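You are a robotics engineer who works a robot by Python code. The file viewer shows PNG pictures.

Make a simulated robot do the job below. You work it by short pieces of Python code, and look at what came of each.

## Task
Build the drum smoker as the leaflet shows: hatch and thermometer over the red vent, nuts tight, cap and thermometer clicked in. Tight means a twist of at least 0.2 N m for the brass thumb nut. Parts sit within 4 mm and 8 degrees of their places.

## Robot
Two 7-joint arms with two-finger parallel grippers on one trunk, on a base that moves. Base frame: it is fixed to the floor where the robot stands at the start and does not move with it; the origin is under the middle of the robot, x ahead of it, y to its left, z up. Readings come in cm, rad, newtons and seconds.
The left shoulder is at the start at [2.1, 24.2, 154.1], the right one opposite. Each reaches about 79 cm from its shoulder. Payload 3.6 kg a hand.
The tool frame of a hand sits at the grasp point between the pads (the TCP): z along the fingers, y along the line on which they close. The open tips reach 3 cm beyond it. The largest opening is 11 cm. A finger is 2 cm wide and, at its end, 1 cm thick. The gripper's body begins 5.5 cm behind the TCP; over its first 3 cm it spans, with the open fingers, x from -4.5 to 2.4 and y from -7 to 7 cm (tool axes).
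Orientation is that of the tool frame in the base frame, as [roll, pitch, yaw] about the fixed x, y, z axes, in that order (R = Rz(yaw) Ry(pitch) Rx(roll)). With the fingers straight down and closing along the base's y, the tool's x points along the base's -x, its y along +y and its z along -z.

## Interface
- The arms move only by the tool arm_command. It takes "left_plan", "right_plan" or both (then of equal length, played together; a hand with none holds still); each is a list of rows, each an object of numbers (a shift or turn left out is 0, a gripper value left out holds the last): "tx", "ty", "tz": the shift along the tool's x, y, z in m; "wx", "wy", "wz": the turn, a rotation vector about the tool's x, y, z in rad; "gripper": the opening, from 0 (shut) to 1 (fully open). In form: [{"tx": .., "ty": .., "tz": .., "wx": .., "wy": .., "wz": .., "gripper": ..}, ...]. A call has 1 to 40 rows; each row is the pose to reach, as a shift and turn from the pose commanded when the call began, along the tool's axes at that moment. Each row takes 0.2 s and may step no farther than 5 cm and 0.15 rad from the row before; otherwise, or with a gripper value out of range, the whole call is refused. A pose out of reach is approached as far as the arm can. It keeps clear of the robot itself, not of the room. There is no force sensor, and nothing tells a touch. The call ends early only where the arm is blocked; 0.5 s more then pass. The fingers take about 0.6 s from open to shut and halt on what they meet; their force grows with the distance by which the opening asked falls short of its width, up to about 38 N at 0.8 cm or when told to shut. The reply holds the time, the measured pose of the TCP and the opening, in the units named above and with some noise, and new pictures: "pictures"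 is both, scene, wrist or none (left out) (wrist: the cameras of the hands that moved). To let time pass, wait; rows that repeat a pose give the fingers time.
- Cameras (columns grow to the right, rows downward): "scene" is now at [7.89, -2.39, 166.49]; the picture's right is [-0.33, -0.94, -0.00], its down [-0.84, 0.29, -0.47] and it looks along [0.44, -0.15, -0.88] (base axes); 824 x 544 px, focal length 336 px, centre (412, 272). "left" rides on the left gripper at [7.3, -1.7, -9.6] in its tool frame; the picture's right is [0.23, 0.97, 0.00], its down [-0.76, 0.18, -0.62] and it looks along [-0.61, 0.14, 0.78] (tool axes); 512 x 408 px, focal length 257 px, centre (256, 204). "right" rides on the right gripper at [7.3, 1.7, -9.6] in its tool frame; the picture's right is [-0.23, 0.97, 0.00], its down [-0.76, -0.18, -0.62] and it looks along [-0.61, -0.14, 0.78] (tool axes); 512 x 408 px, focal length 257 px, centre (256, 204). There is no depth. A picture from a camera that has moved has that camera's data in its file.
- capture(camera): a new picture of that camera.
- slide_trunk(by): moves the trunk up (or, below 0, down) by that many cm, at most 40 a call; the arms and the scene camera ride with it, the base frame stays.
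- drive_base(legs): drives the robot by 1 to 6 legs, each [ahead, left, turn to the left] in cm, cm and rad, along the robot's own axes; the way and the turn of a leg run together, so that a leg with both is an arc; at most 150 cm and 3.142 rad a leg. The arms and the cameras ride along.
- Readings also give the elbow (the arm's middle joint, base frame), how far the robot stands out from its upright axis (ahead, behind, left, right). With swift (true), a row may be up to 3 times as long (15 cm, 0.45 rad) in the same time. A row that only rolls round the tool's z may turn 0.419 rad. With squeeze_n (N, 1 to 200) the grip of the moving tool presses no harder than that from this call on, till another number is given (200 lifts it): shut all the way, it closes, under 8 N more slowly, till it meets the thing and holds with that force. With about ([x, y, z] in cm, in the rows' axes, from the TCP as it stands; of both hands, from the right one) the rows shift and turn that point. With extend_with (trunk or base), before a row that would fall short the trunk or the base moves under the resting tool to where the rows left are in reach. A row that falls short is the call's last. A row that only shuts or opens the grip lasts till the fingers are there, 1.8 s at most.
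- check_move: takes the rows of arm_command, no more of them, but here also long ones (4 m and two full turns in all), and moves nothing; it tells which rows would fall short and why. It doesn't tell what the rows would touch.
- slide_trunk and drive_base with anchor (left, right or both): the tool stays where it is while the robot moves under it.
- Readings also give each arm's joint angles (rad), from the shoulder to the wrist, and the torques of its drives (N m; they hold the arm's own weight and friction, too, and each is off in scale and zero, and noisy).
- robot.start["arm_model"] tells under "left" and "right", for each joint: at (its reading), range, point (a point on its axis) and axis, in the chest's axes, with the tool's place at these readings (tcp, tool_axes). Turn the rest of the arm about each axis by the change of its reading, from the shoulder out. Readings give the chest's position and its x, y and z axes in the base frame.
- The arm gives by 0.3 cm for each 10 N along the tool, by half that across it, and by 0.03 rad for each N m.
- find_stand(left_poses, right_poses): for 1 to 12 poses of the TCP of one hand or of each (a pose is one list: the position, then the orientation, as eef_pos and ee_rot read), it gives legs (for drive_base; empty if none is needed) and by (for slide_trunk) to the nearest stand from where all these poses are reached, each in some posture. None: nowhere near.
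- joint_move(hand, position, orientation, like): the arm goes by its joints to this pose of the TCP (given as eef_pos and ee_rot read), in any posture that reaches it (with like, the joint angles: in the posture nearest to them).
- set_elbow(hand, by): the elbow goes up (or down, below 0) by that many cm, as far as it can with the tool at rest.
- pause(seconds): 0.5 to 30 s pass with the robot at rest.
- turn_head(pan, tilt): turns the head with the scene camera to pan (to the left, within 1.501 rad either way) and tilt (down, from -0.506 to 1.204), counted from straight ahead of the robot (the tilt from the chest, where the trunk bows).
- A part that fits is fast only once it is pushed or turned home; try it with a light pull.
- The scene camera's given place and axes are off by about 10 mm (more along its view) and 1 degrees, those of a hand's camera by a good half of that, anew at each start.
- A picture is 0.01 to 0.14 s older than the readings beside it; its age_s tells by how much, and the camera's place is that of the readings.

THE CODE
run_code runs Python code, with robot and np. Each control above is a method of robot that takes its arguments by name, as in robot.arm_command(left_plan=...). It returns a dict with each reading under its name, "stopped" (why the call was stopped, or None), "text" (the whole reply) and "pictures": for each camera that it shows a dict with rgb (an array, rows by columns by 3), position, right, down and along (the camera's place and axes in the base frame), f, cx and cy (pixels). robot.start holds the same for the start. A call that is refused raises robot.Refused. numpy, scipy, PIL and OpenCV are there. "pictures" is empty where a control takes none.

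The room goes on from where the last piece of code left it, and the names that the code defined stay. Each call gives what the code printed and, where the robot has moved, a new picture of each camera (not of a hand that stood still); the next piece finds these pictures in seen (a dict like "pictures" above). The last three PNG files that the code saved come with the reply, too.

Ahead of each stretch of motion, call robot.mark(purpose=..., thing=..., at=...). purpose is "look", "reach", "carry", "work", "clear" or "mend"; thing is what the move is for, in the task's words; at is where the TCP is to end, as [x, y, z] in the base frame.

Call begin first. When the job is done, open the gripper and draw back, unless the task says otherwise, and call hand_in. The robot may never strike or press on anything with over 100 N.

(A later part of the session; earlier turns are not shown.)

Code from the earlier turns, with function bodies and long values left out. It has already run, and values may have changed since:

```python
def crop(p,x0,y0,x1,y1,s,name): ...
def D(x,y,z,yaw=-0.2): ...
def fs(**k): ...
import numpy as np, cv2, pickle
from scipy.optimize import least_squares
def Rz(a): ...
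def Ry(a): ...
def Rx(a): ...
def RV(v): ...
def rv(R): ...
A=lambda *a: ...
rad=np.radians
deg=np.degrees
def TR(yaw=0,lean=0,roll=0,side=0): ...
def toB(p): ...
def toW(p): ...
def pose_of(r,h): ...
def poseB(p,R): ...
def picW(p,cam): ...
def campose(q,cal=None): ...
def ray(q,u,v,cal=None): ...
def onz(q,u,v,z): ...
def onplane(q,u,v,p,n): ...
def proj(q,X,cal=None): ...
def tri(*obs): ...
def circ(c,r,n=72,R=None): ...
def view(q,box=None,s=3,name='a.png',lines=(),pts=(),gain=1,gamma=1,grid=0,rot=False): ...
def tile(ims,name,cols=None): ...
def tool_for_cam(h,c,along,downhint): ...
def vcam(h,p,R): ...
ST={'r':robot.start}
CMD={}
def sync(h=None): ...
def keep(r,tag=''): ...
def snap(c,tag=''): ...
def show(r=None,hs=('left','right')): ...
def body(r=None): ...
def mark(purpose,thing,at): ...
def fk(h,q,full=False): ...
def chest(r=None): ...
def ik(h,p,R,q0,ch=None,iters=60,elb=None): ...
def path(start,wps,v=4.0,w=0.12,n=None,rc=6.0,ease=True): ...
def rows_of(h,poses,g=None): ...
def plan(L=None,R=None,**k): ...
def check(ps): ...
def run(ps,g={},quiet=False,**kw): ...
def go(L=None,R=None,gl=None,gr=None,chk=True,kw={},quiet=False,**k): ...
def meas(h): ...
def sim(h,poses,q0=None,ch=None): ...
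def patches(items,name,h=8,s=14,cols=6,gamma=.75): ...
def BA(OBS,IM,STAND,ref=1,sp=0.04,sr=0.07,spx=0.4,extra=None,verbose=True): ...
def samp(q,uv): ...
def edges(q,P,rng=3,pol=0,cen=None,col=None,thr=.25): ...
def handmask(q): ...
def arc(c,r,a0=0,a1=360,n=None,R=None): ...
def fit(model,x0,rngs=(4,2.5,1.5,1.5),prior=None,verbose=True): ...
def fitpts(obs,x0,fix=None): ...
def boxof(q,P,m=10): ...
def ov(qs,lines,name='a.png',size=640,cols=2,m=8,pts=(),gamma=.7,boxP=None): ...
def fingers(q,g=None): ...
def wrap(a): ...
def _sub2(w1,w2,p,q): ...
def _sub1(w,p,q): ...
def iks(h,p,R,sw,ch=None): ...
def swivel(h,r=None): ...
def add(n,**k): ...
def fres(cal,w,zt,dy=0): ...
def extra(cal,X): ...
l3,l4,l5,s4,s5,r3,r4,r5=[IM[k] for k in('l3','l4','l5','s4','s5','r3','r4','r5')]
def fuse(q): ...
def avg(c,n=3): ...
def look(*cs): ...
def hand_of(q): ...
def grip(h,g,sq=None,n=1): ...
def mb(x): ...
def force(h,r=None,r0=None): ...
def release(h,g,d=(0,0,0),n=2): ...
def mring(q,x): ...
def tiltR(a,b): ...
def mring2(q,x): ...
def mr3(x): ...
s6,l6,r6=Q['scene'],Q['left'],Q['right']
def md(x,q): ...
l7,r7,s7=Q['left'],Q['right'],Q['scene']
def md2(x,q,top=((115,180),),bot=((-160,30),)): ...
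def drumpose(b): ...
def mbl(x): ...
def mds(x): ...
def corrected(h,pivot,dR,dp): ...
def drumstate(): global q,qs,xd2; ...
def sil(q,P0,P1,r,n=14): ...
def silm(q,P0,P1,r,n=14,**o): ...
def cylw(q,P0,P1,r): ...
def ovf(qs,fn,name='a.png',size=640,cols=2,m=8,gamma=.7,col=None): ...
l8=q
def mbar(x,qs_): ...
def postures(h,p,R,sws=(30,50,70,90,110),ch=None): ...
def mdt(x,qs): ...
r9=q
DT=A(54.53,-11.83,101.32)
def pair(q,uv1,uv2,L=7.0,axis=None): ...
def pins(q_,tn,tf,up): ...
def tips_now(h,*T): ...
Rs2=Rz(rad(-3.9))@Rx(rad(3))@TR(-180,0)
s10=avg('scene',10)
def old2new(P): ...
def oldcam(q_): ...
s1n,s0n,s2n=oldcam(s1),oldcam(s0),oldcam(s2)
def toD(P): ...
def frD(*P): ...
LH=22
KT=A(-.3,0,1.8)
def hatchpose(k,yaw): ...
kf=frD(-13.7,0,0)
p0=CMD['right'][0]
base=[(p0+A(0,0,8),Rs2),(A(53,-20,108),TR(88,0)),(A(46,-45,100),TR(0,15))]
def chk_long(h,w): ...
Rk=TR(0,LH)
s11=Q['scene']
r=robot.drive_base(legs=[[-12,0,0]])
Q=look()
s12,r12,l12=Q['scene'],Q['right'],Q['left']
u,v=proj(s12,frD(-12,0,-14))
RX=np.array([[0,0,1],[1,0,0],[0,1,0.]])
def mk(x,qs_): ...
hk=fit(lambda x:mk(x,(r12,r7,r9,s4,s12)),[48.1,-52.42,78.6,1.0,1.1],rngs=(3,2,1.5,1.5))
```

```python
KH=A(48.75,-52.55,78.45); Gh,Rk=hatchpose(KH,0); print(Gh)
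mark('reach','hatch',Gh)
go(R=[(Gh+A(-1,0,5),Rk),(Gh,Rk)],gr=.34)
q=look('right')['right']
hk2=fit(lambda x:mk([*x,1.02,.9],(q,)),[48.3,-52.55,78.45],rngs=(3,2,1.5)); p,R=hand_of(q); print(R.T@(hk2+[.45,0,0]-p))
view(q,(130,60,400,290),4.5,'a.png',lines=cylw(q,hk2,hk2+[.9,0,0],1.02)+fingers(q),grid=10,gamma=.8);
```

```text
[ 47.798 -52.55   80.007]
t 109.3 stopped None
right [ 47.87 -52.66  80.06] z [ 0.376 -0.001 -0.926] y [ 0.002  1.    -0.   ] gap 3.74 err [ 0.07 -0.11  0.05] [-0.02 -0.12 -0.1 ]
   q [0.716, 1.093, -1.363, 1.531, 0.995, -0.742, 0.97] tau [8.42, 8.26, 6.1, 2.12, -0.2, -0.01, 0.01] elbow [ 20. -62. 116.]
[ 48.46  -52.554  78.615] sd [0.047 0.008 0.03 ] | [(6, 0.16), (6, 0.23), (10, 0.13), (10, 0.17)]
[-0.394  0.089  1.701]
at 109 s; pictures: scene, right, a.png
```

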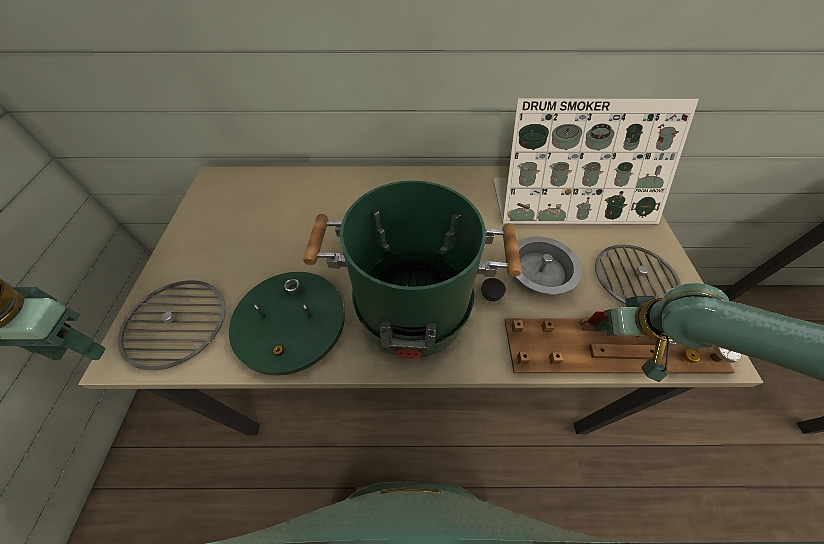

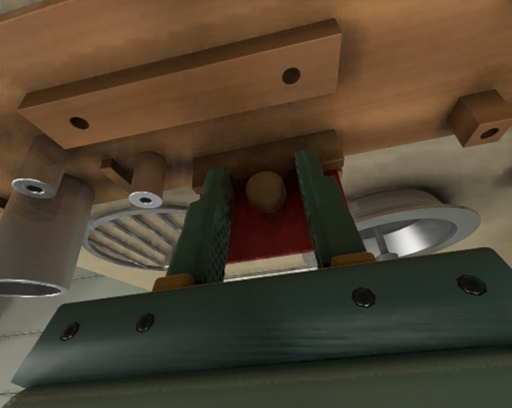

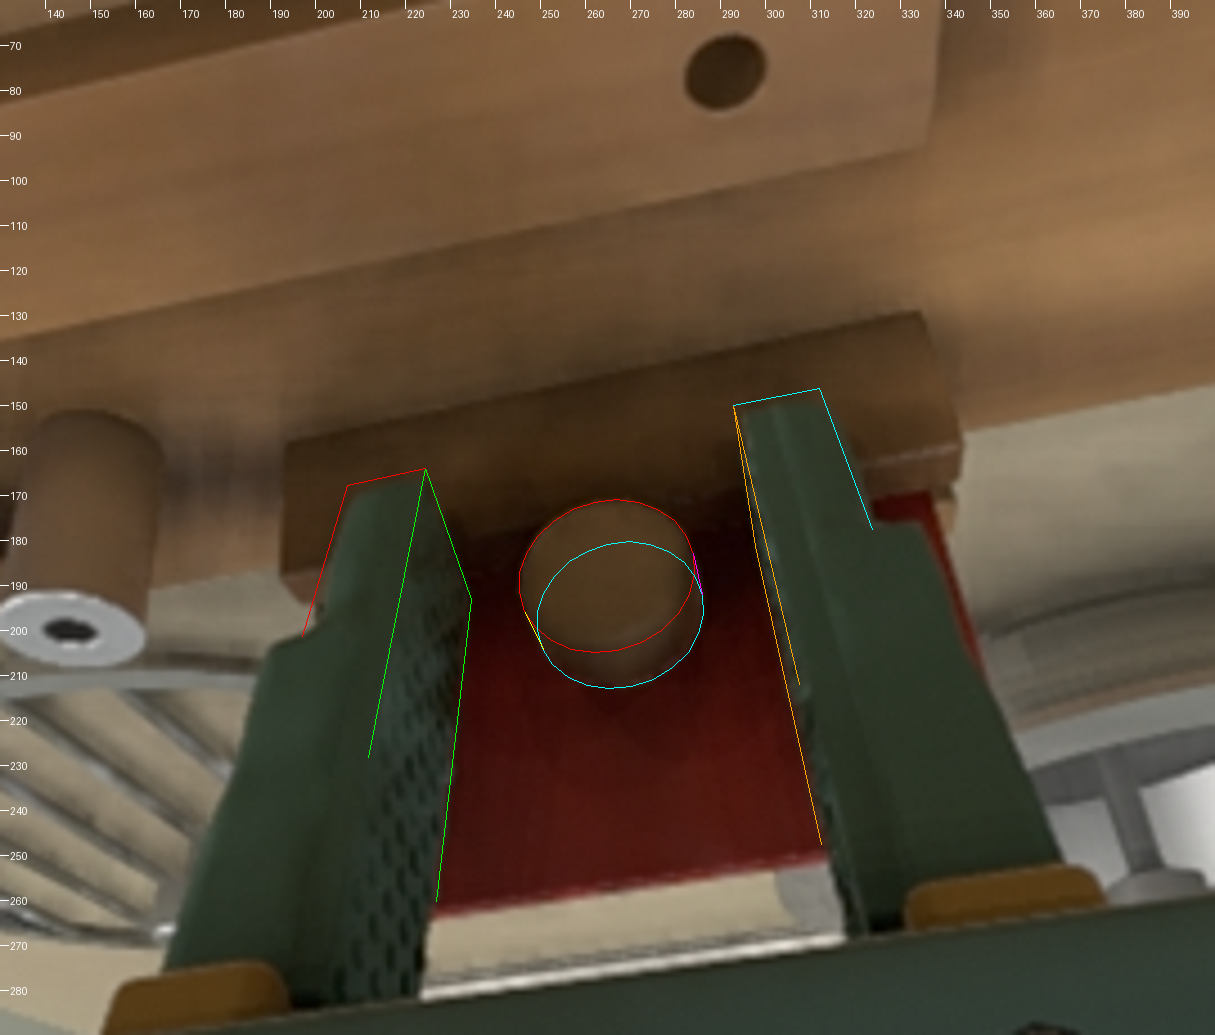

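```python
grip('right',0); qg=look('right')['right']
def kD(r,y,z): k=frD(-r,y,0); k[2]=z; return k
wr=[hatchpose(KH+A(-.1,0,8),0),hatchpose([41.5,-38,94],-2),hatchpose([39.2,-22,97.5],-3.9),hatchpose(kD(14.5,0,97),-3.9)]
mark('carry','hatch',hatchpose(kD(13.7,0,88.3),-3.9)[0])
go(R=wr,rc=4)
Q=look('right','scene'); q=Q['right']; qs=Q['scene']
view(q,(160,60,400,290),5.2,'a.png',grid=10,gamma=.65);
```

```text
right gap 1.83 t 110.0 err [ 0.14 -0.08  0.1 ]
t 113.4 stopped None
right [ 39.09 -10.88  98.66] z [ 0.374 -0.027 -0.927] y [ 0.067  0.998 -0.001] gap 1.83 err [-0.02 -0.1   0.1 ] [-0.08  0.    0.05]
   q [1.094, 0.199, -1.527, 2.054, 1.545, -2.344, 2.648] tau [10.76, -1.99, 6.58, 3.55, -0.39, -0.31, -0.04] elbow [ 36. -39. 113.]
at 113 s; pictures: scene, right, a.png
```

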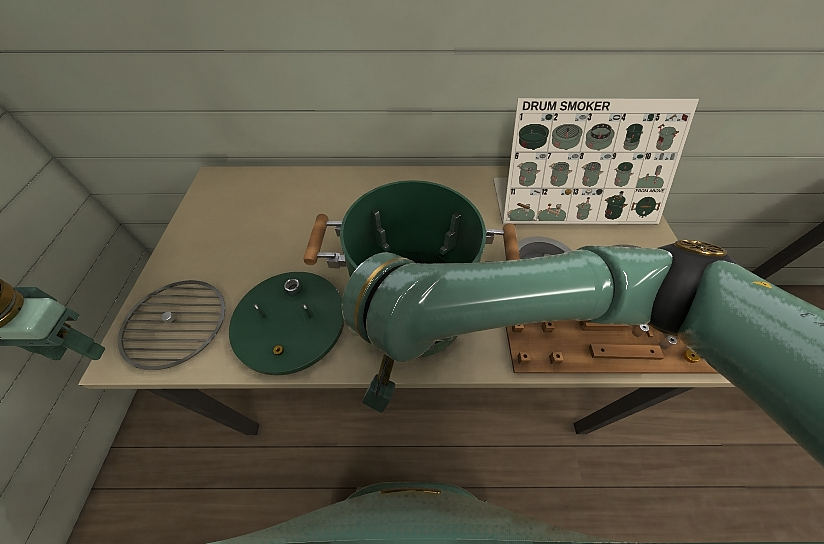

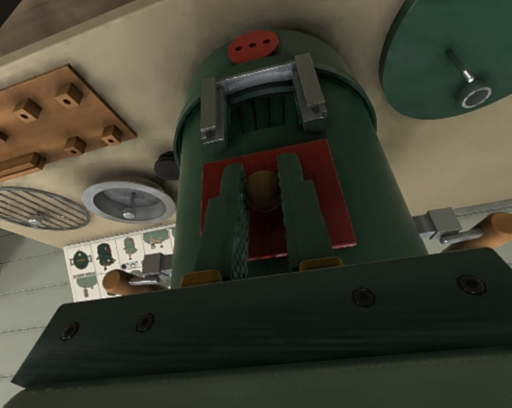

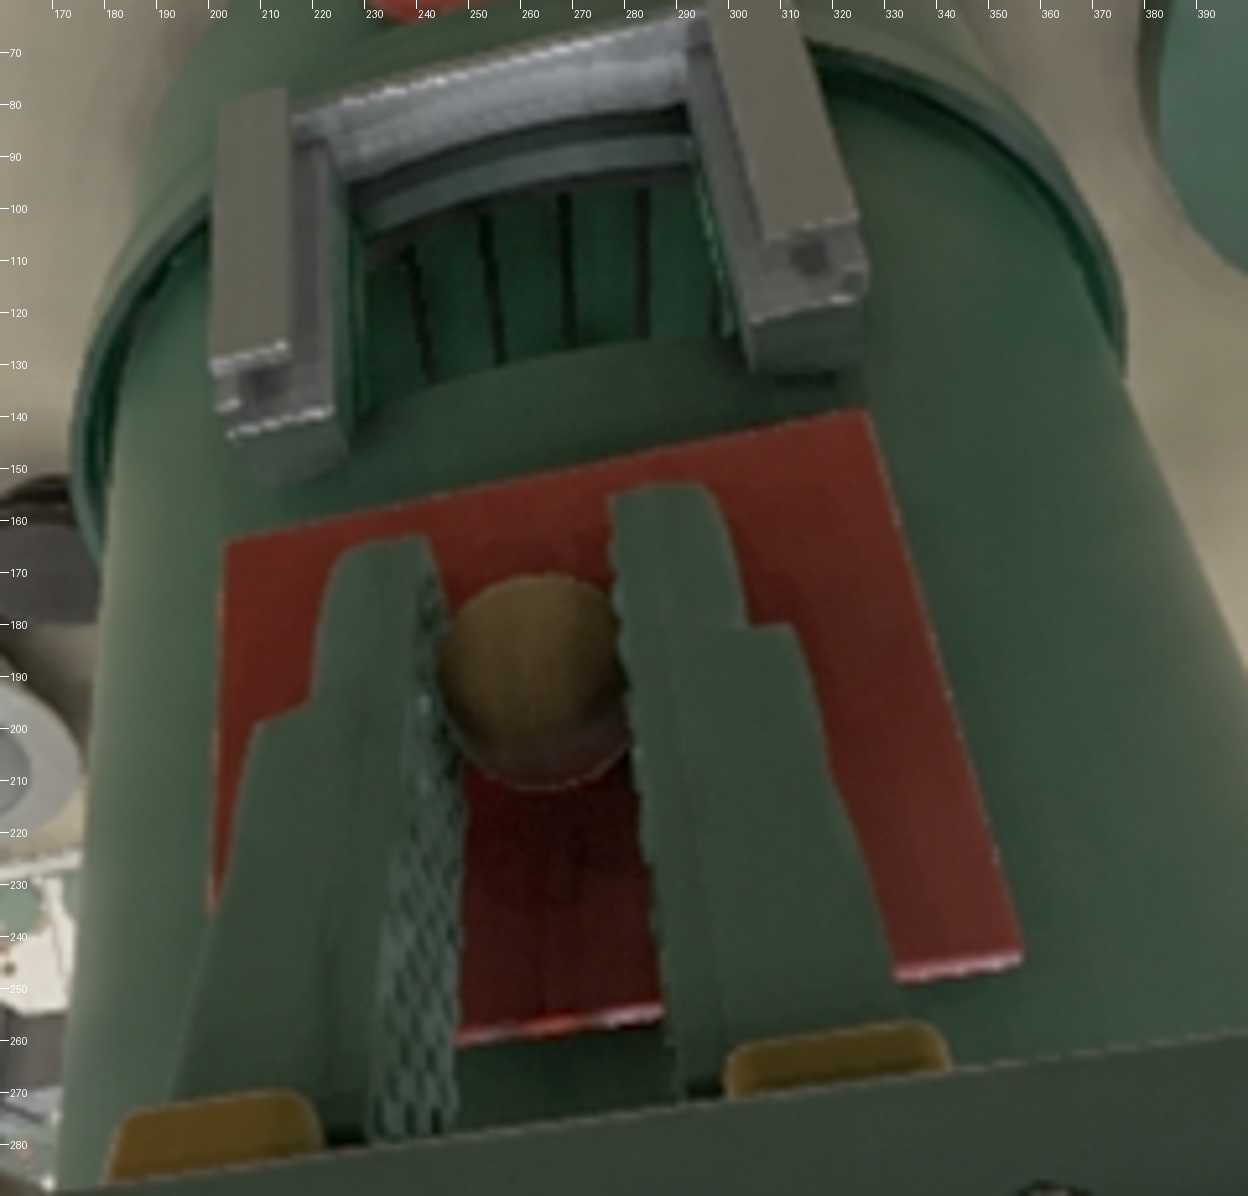

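```python
q=avg('right',8); r13=q
tile([view(q,(190,115,240,175),13,None,grid=5,gamma=.6),view(q,(290,92,340,152),13,None,grid=5,gamma=.6)],'a.png')
tile([view(q,(190,60,240,110),11,None,grid=5,gamma=.6),view(q,(280,45,330,95),11,None,grid=5,gamma=.6),view(q,(320,220,370,270),11,None,grid=5,gamma=.6),view(q,(240,235,290,285),11,None,grid=5,gamma=.6)],'b.png',2)
```

```text
at 113 s; pictures: a.png, b.png
```

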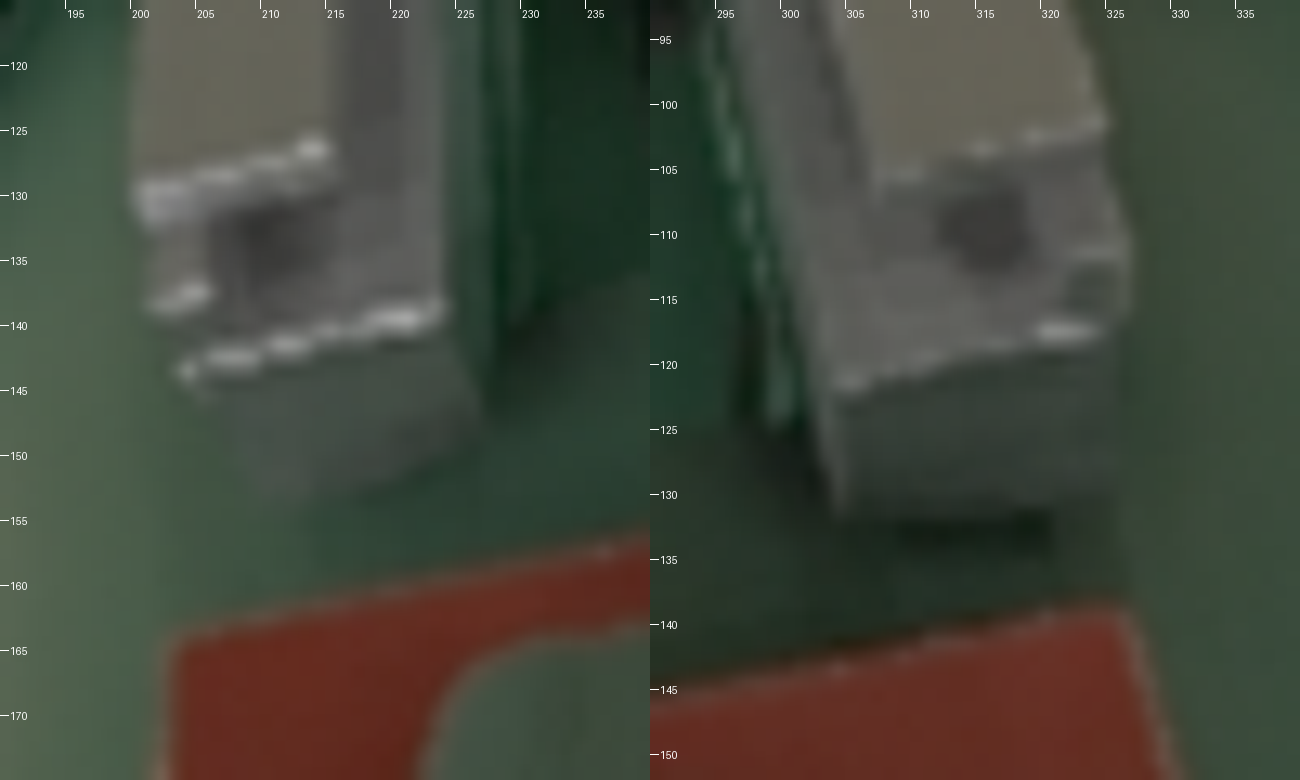

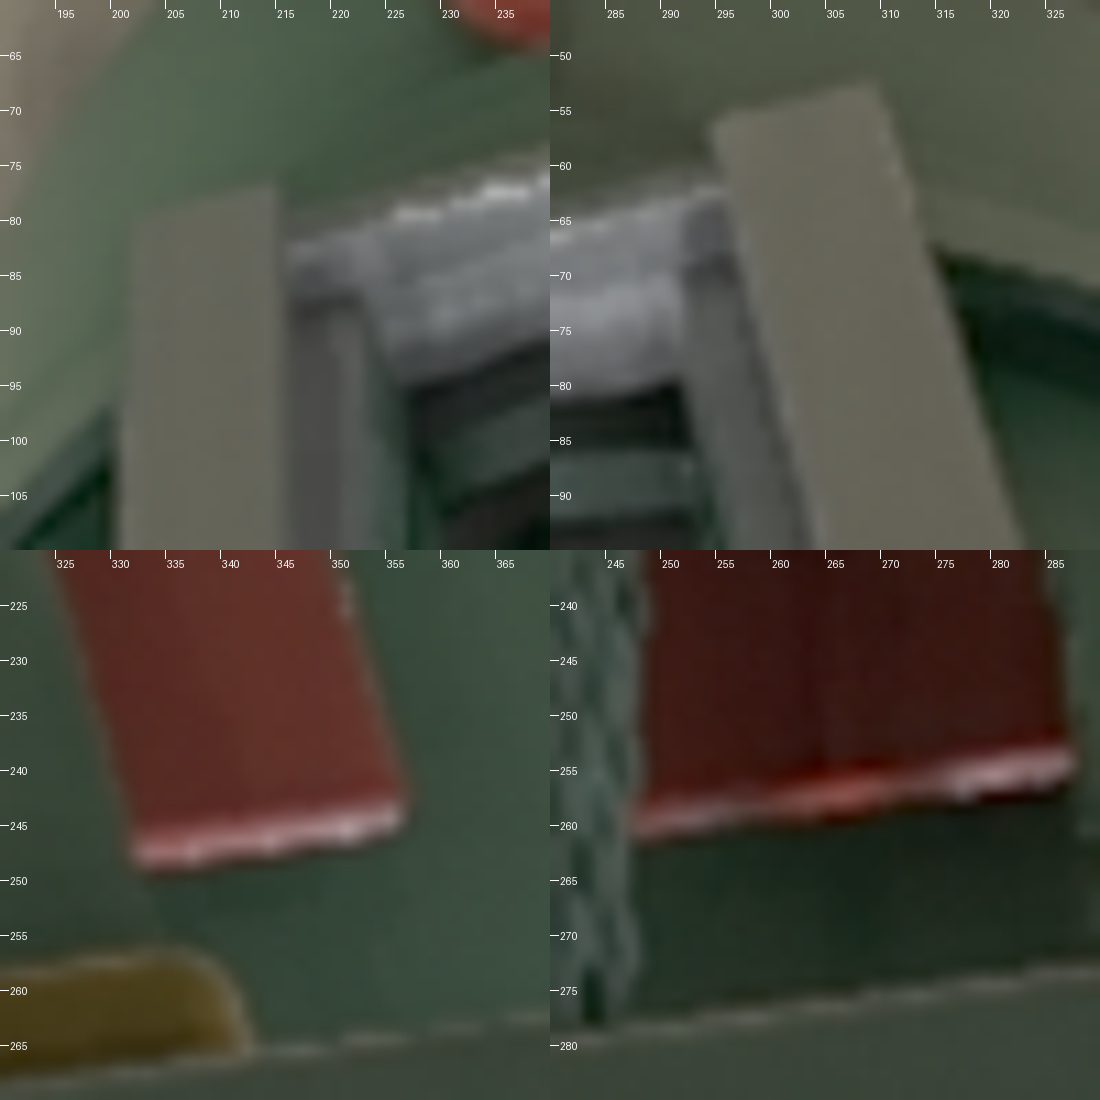

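```python
nm='rf zl zb yo yi rb zt ybi rs ys zs dx dy dz yaw'.split()
x0=A(12.9,90.2,83.6,4.6,3.5,11.9,91,3.1,12.4,4.25,84.3,0,0,0,0)
def railpts(x):
    v=dict(zip(nm,x)); P={}
    for S_,s in(('R',-1),('L',1)):
        for k,(r_,y_,z_) in dict(lto=('rf','yo','zl'),lti=('rf','yi','zl'),lbo=('rf','yo','zb'),lbi=('rf','yi','zb'),bto=('rb','yo','zt'),bti=('rb','ybi','zt'),sto=('rs','yo','zt'),sti=('rs','ys','zt'),sill=('rb','ybi','zs')).items():
            P[S_+k]=A(*DT[:2],0)+Rz(rad(-3.9+v['yaw']))@A(-v[r_],s*v[y_],v[z_])
    return P
ROBS=[(r13,dict(Rlto=(200.2,129.7),Rlti=(215.5,126.1),Rlbo=(202,79.3),Rlbi=(215,76.4),Llti=(307,105.7),Llto=(325.2,101.4),Llbi=(294.5,55.8),Llbo=(309.5,52),Rbto=(203.2,143.8),Rbti=(224.3,139),Lbti=(303.8,121.7),Lbto=(325.5,116.7),Rsto=(201.3,138.6),Rsti=(206.5,137.3),Lsti=(321.5,111.8),Lsto=(326.7,111),Rsill=(222.3,86.5),Lsill=(292,69))),
(s12,dict(Rlti=(428.3,335.6),Rlto=(435.3,336.3),Llto=(380.3,333.3),Llti=(387.6,333.8),Rlbi=(427,349.7),Rlbo=(433.7,350),Llbo=(382,347.3),Llbi=(389,347.8),Rbti=(425.8,329.5),Lbti=(390.3,327.5),Rsto=(436,332.5),Lsto=(380,329.5))),
(s10,dict(Rlto=(440,413.7),Rlti=(432,413.2),Rbti=(429.5,406.2),Rbto=(440,406.7),Lbti=(388,403.6),Lbto=(377,403.2))),
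(s1n,dict(Rbto=(196,165.5),Rbti=(196,161),Rlbo=(208.3,186.3)))]
def rres(x):
    P=railpts(x); o=[]
    for q_,ob in ROBS:
        d=x[11:14] if q_ is r13 else 0
        for k,uv in ob.items(): o+=list((proj(q_,P[k]+d)-uv)/.5)
    return np.r_[o,x[11:14]/.15,x[14]/.3]
s=least_squares(rres,x0,loss='soft_l1'); RV_=dict(zip(nm,s.x.round(2))); print({k:float(v) for k,v in RV_.items()},np.sqrt(np.mean(s.fun**2)),np.sqrt(np.diag(np.linalg.inv(s.jac.T@s.jac))).round(2)); railx=s.x
# plate: centre of its bottom front edge, lean, roll, yaw
def platepts(x):
    R=Rz(rad(x[5]))@Ry(rad(x[3]))@Rx(rad(x[4])); W_,H_=x[6],x[7]; return [x[:3]+R@A(*a) for a in((0,-W_,0),(0,W_,0),(0,W_,H_),(0,-W_,H_))],R
def linres(q_,P0,P1,uv):
    a,b=proj(q_,P0),proj(q_,P1); t=(b-a)/np.linalg.norm(b-a); d=np.asarray(uv)-a; return d[0]*t[1]-d[1]*t[0]
hk3=fit(lambda x:[(q,arc(x[:3],1.02,215,320,n=10,R=RX),dict(cen=x[:3])),(q,arc(x[:3]+[.9,0,0],1.02,45,145,n=10,R=RX),dict(cen=x[:3]+[.9,0,0]))],kD(14.9,0,97.2),rngs=(3,2,1.5),prior=[.1,.3,.1]); print('knob',toD(hk3))
def pres(x):
    (a,b,c,d),R=platepts(x)
    return np.r_[(proj(q,a)-[203,164.2])/.4,(proj(q,b)-[326.6,138.2])/.4,(proj(q,c)-[357,242.8])/.4,linres(q,c,d,(248,258.7))/.4,linres(q,a,d,(199.8,235))/.4,(x[6]-4.08)/.04,(x[7]-7.05)/.1,(x[5]+3.9)/.6,(x[3]+1.2)/1.5]
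s=least_squares(pres,[*kD(13,0,93),-1,0,-3.9,4.08,7.1]); px=s.x; print(px,s.fun.round(1),np.sqrt(np.diag(np.linalg.inv(s.jac.T@s.jac))).round(2)); print('bottom edge in drum frame',toD(px[:3]-railx[11:14]),px[2])
```

```text
{'rf': 12.92, 'zl': 89.76, 'zb': 83.79, 'yo': 4.58, 'yi': 3.38, 'rb': 12.14, 'zt': 90.42, 'ybi': 2.99, 'rs': 12.65, 'ys': 4.2, 'zs': 84.25, 'dx': -0.06, 'dy': 0.04, 'dz': 0.06, 'yaw': 0.14} 0.6833811185056987 [0.04 0.09 0.1  0.02 0.03 0.04 0.07 0.03 0.05 0.04 0.1  0.07 0.02 0.09
 0.09]
[ 39.581 -10.993  97.153] sd [0.06  0.026 0.039] | [(6, 0.15), (6, 0.15)]
knob [-14.971  -0.182  -4.167]
[ 41.428 -11.061  93.245  -1.294   0.166  -3.417   4.094   7.   ] [-0.1 -0.4 -0.4  0.3  0.3  0.1  0.1 -0.1  0.3 -0.5  0.8 -0.1] [0.11 0.02 0.09 0.62 0.18 0.37 0.03 0.07]
bottom edge in drum frame [-13.059  -0.164  -8.131] 93.24468662738398
at 113 s; pictures: none, as the robot has not moved
```

```python
p,R=hand_of(q); (a_,b_,c_,d_),Rpl=platepts(px); PB=R.T@(px[:3]-p); PR=R.T@Rpl
tg=A(*DT[:2],0)+Rz(rad(-3.76))@A(-12.55,0,90.95)+railx[11:14]
dR=Rz(rad(-3.76))@Ry(rad(-.2))@Rpl.T
w1=corrected('right',px[:3],dR,tg-px[:3]); print(tg-px[:3],deg(rv(dR)))
go(R=[w1],v=1.0,w=.04)
q=avg('right',6); r14=q; p,R=hand_of(q); ra=ST['r']
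P=railpts(railx); pb=p+R@PB; print(pb,tg)
view(q,(185,85,345,185),9,'a.png',pts=[v+railx[11:14] for v in P.values()]+[pb+R@PR@A(0,s_*4.09,0) for s_ in(-1,1)],grid=5,gamma=.6);
```

```text
[ 0.517  0.098 -2.239] [-0.098  1.102 -0.345]
t 114.5 stopped None
right [ 39.8  -10.8   96.49] z [ 0.355 -0.03  -0.934] y [ 0.073  0.997 -0.004] gap 1.83 err [ 0.07 -0.14  0.13] [-0.07  0.06  0.05]
   q [1.044, 0.202, -1.52, 1.99, 1.459, -2.271, 2.55] tau [11.85, -2.25, 6.86, 3.36, -0.33, -0.32, -0.08] elbow [ 35. -39. 111.]
[ 42.055 -10.975  91.036] [ 41.945 -10.963  91.005]
at 115 s; pictures: scene, right, a.png
```

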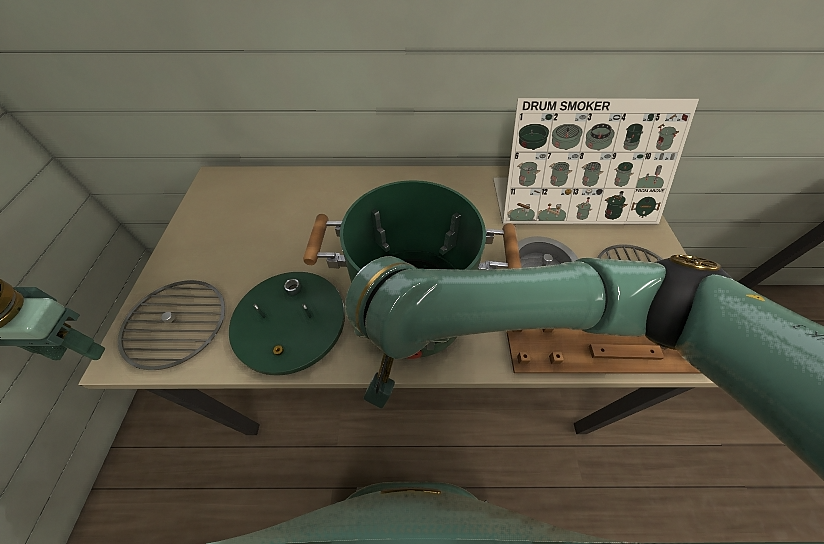

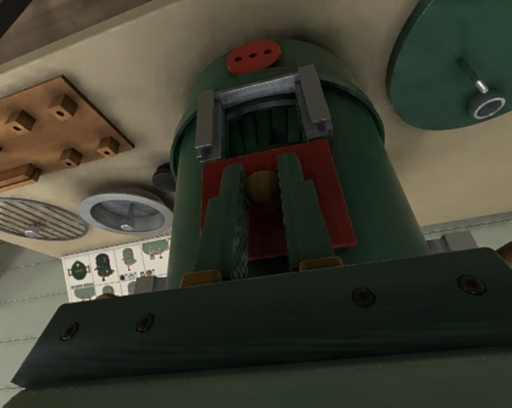

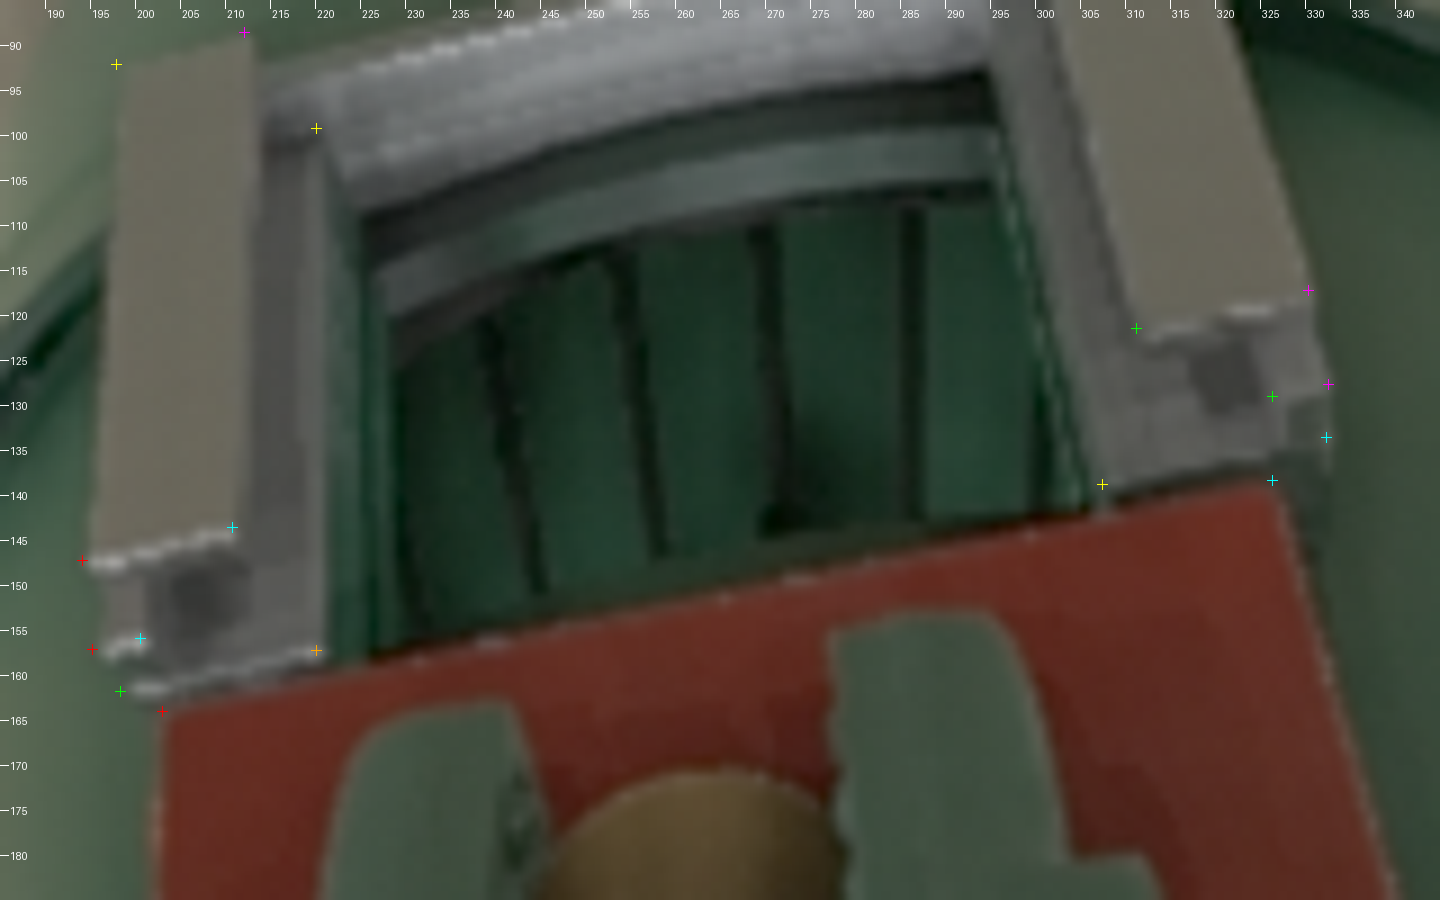

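```python
p0,R_=CMD['right']; er=Rz(rad(-3.76))@A(1,0,0); ey=Rz(rad(-3.76))@A(0,1,0)
seq=[(-.15,-.2),(-.2,-.55),(-.2,-.9),(-.08,-.95),(-.02,-1.0),(-.02,-1.3),(-.03,-1.7),(-.05,-2.1)]
run({'right':[(p0+er*a+ey*.06+A(0,0,b),R_) for a,b in seq]}); print(force('right',r0=ra))
q=avg('right',4); p,R=hand_of(q); pb=p+R@PB; print(pb)
view(q,(175,85,365,265),7,'a.png',pts=[v+railx[11:14] for v in P.values()]+[pb+R@PR@A(0,s_*4.09,h_) for s_ in(-1,1) for h_ in(0,7)],grid=10,gamma=.6);
```

```text
t 116.4 stopped None
right [ 39.75 -10.65  94.41] z [ 0.355 -0.03  -0.934] y [ 0.073  0.997 -0.004] gap 1.83 err [ 0.06 -0.05  0.15] [-0.07  0.06  0.05]
   q [1.002, 0.201, -1.536, 1.95, 1.367, -2.21, 2.492] tau [10.95, -2.12, 6.53, 4.05, -0.34, -0.24, -0.03] elbow [ 35. -39. 110.]
(array([2.4, 1.5, 0.2]), array([-0.33,  0.41, -0.08]))
[ 42.01  -10.812  88.926]
at 116 s; pictures: scene, right, a.png
```

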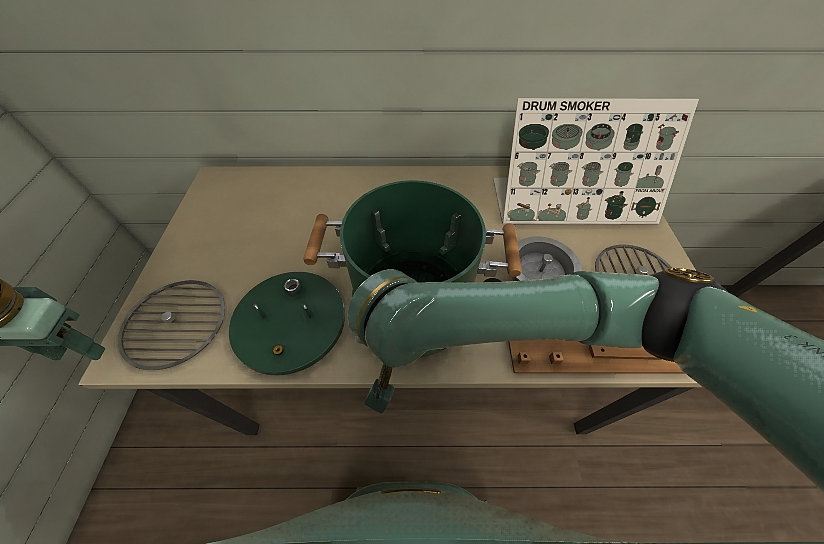

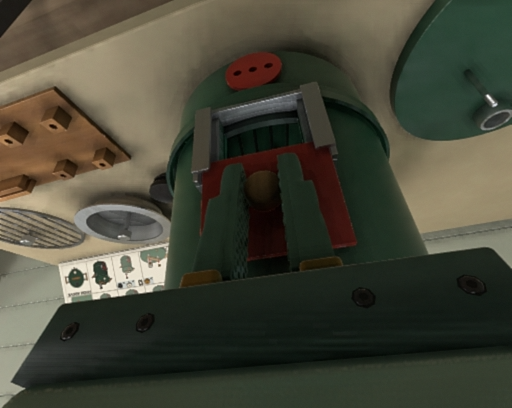

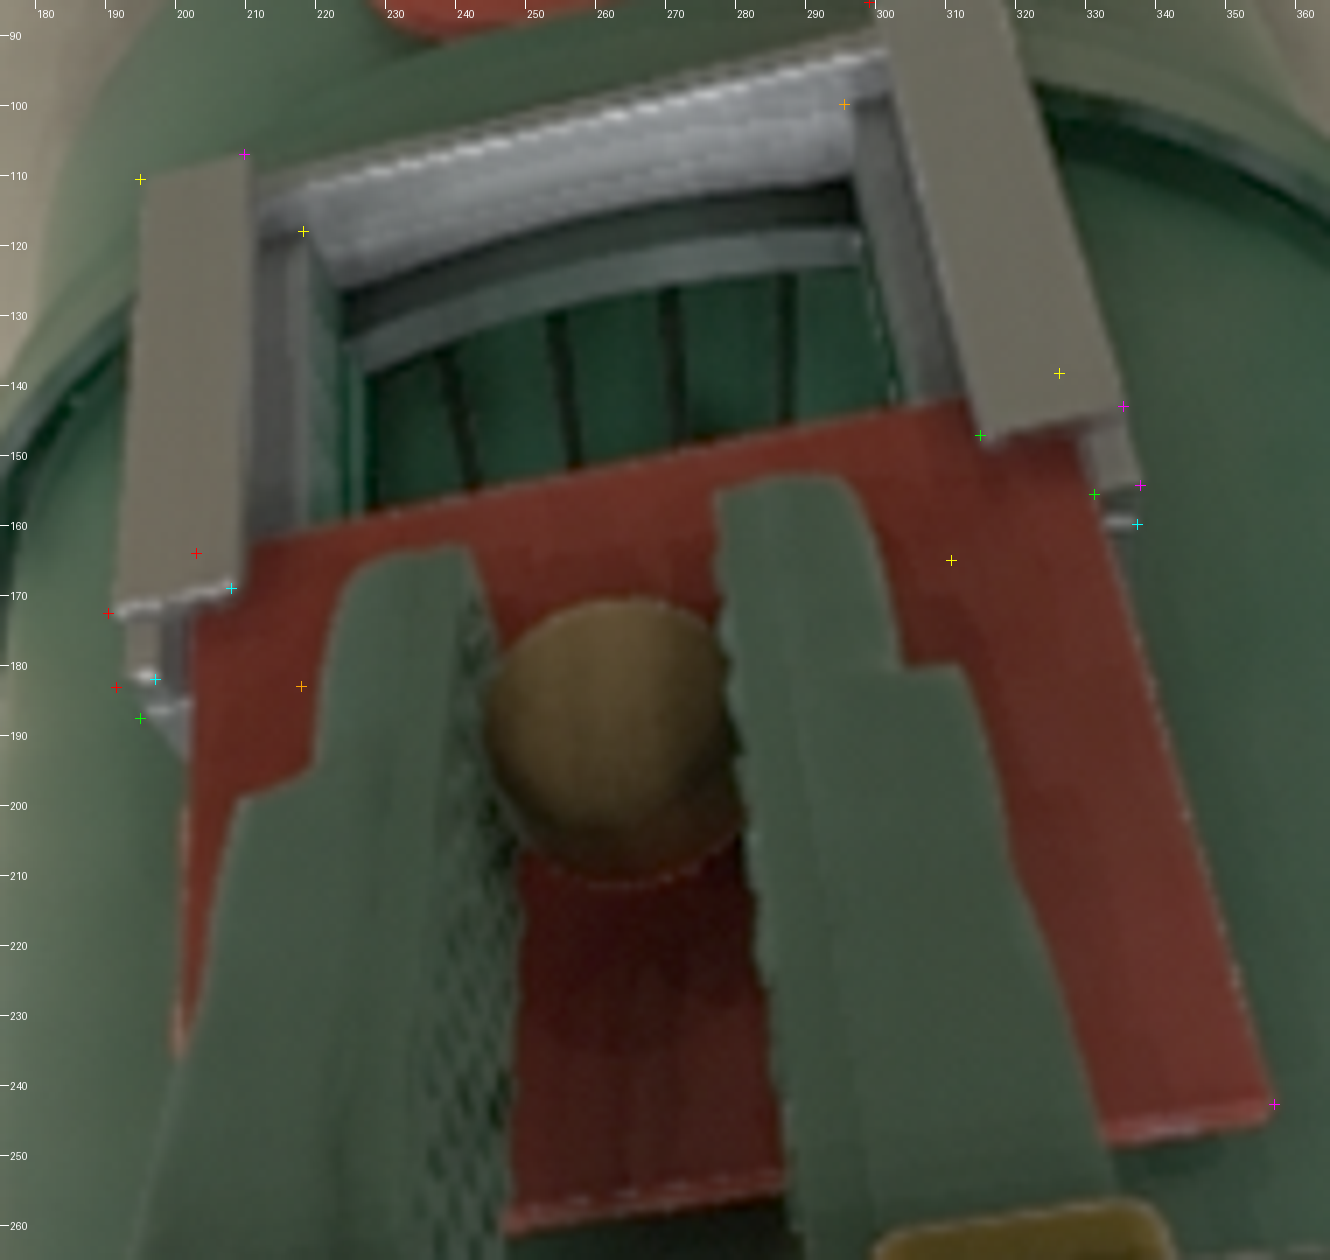

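```python
p0,R_=CMD['right']
go(R=[(p0+A(0,-.04,-4.75),R_)],v=1.1); print(force('right',r0=ra))
q=avg('right',4); p,R=hand_of(q); pb=p+R@PB; print(pb)
view(q,(160,105,375,275),6,'a.png',pts=[v+railx[11:14] for v in P.values()]+[pb+R@PR@A(0,s_*4.09,h_) for s_ in(-1,1) for h_ in(0,7)],grid=10,gamma=.6);
```

```text
t 117.9 stopped None
right [ 39.75 -10.71  89.56] z [ 0.357 -0.028 -0.934] y [ 0.072  0.997 -0.002] gap 1.83 err [ 0.07 -0.07  0.05] [ 0.03 -0.07  0.09]
   q [0.923, 0.206, -1.58, 1.852, 1.175, -2.044, 2.368] tau [9.94, -2.37, 5.57, 4.65, -0.28, -0.22, -0.02] elbow [ 33. -39. 108.]
(array([5.7, 2. , 0.6]), array([-0.38,  0.96, -0.11]))
[ 42.032 -10.851  84.143]
at 118 s; pictures: scene, right, a.png
```

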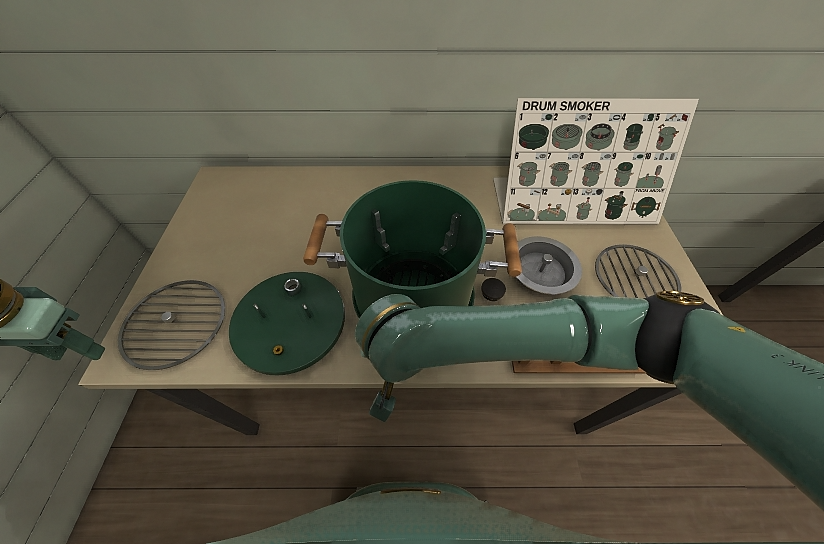

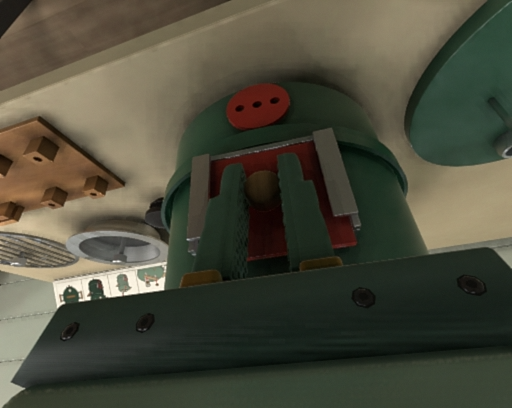

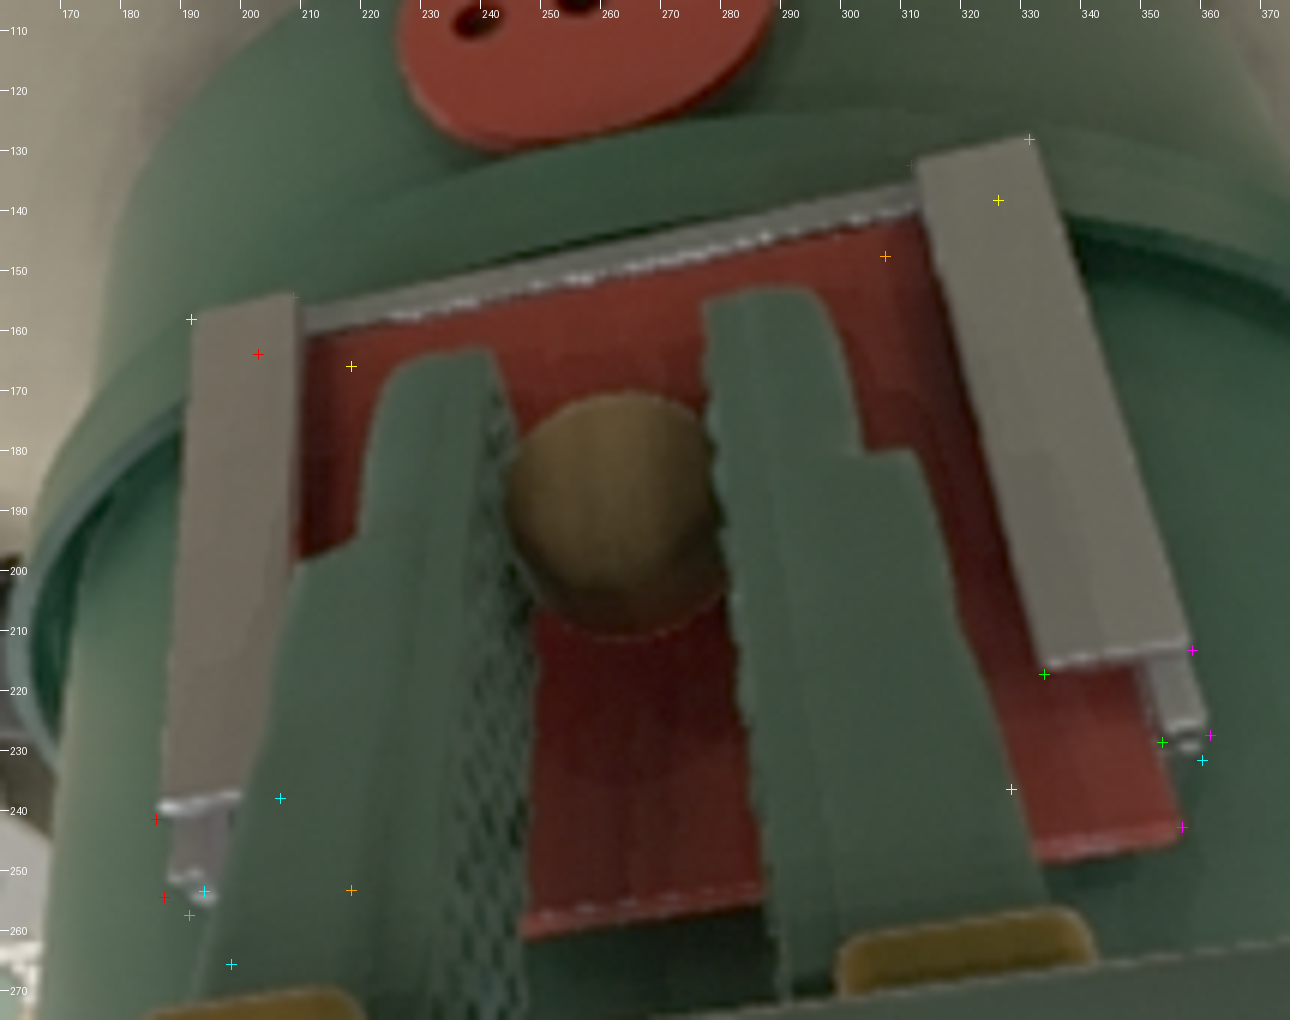

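```python
p0,R_=CMD['right']
mark('clear','hatch',p0+A(-3.5,0,2))
release('right',0.29,(0,0,-.05))
mark('reach','water pan',A(63,-43.1,90))
go(R=[(p0+A(-3.5,0,2),R_),(A(39,-36,92),TR(0,12)),(A(50.5,-43.3,90),TR(0,5))],rc=5,gr=[None,None,.45])
Q=look('scene'); s15=Q['scene']
r=robot.drive_base(legs=[[12,0,0]]); ST['r']=r; show(); body(); sync()
Q=look(); s16,r16,l16=Q['scene'],Q['right'],Q['left']
u,v=proj(s15,frD(-12,0,-14)); view(s15,(u-45,v-28,u+45,v+28),10,'a.png',grid=5,gamma=.6)
pan=fitpts([(s6,[(518,310),(553,277),(599,315),(563,345.5)]),(r6,[(198,110),(258,46),(320,100),(260,160)])],[65.5,-43.1,78,8.5])
pan=fit(lambda x:[(q_,arc(x[:3],x[3],a,b),dict(cen=x[:3])) for q_,a,b in((s6,-150,150),(r6,0,360),(r16,0,360),(l8,0,360))],pan,rngs=(2,1.5,1.5))
pk=fit(lambda x:[(q_,arc(x[:3],x[3],n=24),dict(cen=x[:3],pol=-1)) for q_ in(s6,r6,r16,s4,l8)],[65.48,-43.12,79.5,1.05],rngs=(2,1.5,1.5))
ov([r16,s6],[circ(pan[:3],pan[3]),circ(pk[:3],pk[3]),circ(pk[:3]-[0,0,1.25],pk[3])],'b.png')
```

```text
t 121.7 stopped None
right [ 50.63 -43.32  90.22] z [ 0.084  0.    -0.996] y [0.005 1.    0.001] gap 4.95 err [ 0.13 -0.02  0.22] [ 0.03  0.19 -0.26]
   q [1.011, 0.955, -1.328, 1.66, 1.564, -1.499, 1.169] tau [11.24, 4.89, 6.9, 2.61, -0.06, 0.0, -0.01] elbow [ 26. -59. 117.]
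t 123.6 stopped None
left [49.81 39.94 93.97] z [-0.001  0.001 -1.   ] y [0.001 1.    0.001] gap 4.94 err [11.95  0.09  0.13] [0. 0. 0.]
   q [0.887, 1.532, -1.304, 1.77, 1.799, -1.297, 0.627] tau [5.97, 9.14, 6.91, 1.1, -0.06, 0.13, -0.03] elbow [ 24.  44. 126.]
right [ 62.34 -43.32  90.15] z [ 0.086 -0.002 -0.996] y [ 0.006  1.    -0.002] gap 4.95 err [11.84 -0.02  0.15] [-0.09  0.07 -0.33]
   q [1.011, 0.953, -1.33, 1.66, 1.56, -1.499, 1.171] tau [11.4, 4.77, 6.94, 2.48, -0.07, 0.07, 0.0] elbow [ 38. -59. 117.]
base [ 16.668 -11.533] -0.0010000000000000009 chest [ 19.145 -11.425 128.7  ] chest z [0.072 0.    0.997] out [49.7, 32.3, 60.9, 55.1] trunk [-40.1, 36.2] head [-0.002, 0.949]
[ 65.55 -43.01  76.96   8.5 ] rms 0.43
[ 65.434 -42.949  77.297   8.426] sd [0.015 0.007 0.031 0.01 ] | [(75, 0.22), (88, 0.18), (72, 0.34), (73, 1.37)]
[ 65.367 -42.973  79.679   1.057] sd [0.022 0.013 0.037 0.007] | [(24, 0.08), (24, 0.35), (24, 0.19), (24, 0.07), (10, 1.25)]
at 124 s; pictures: scene, right, left, a.png, b.png
```

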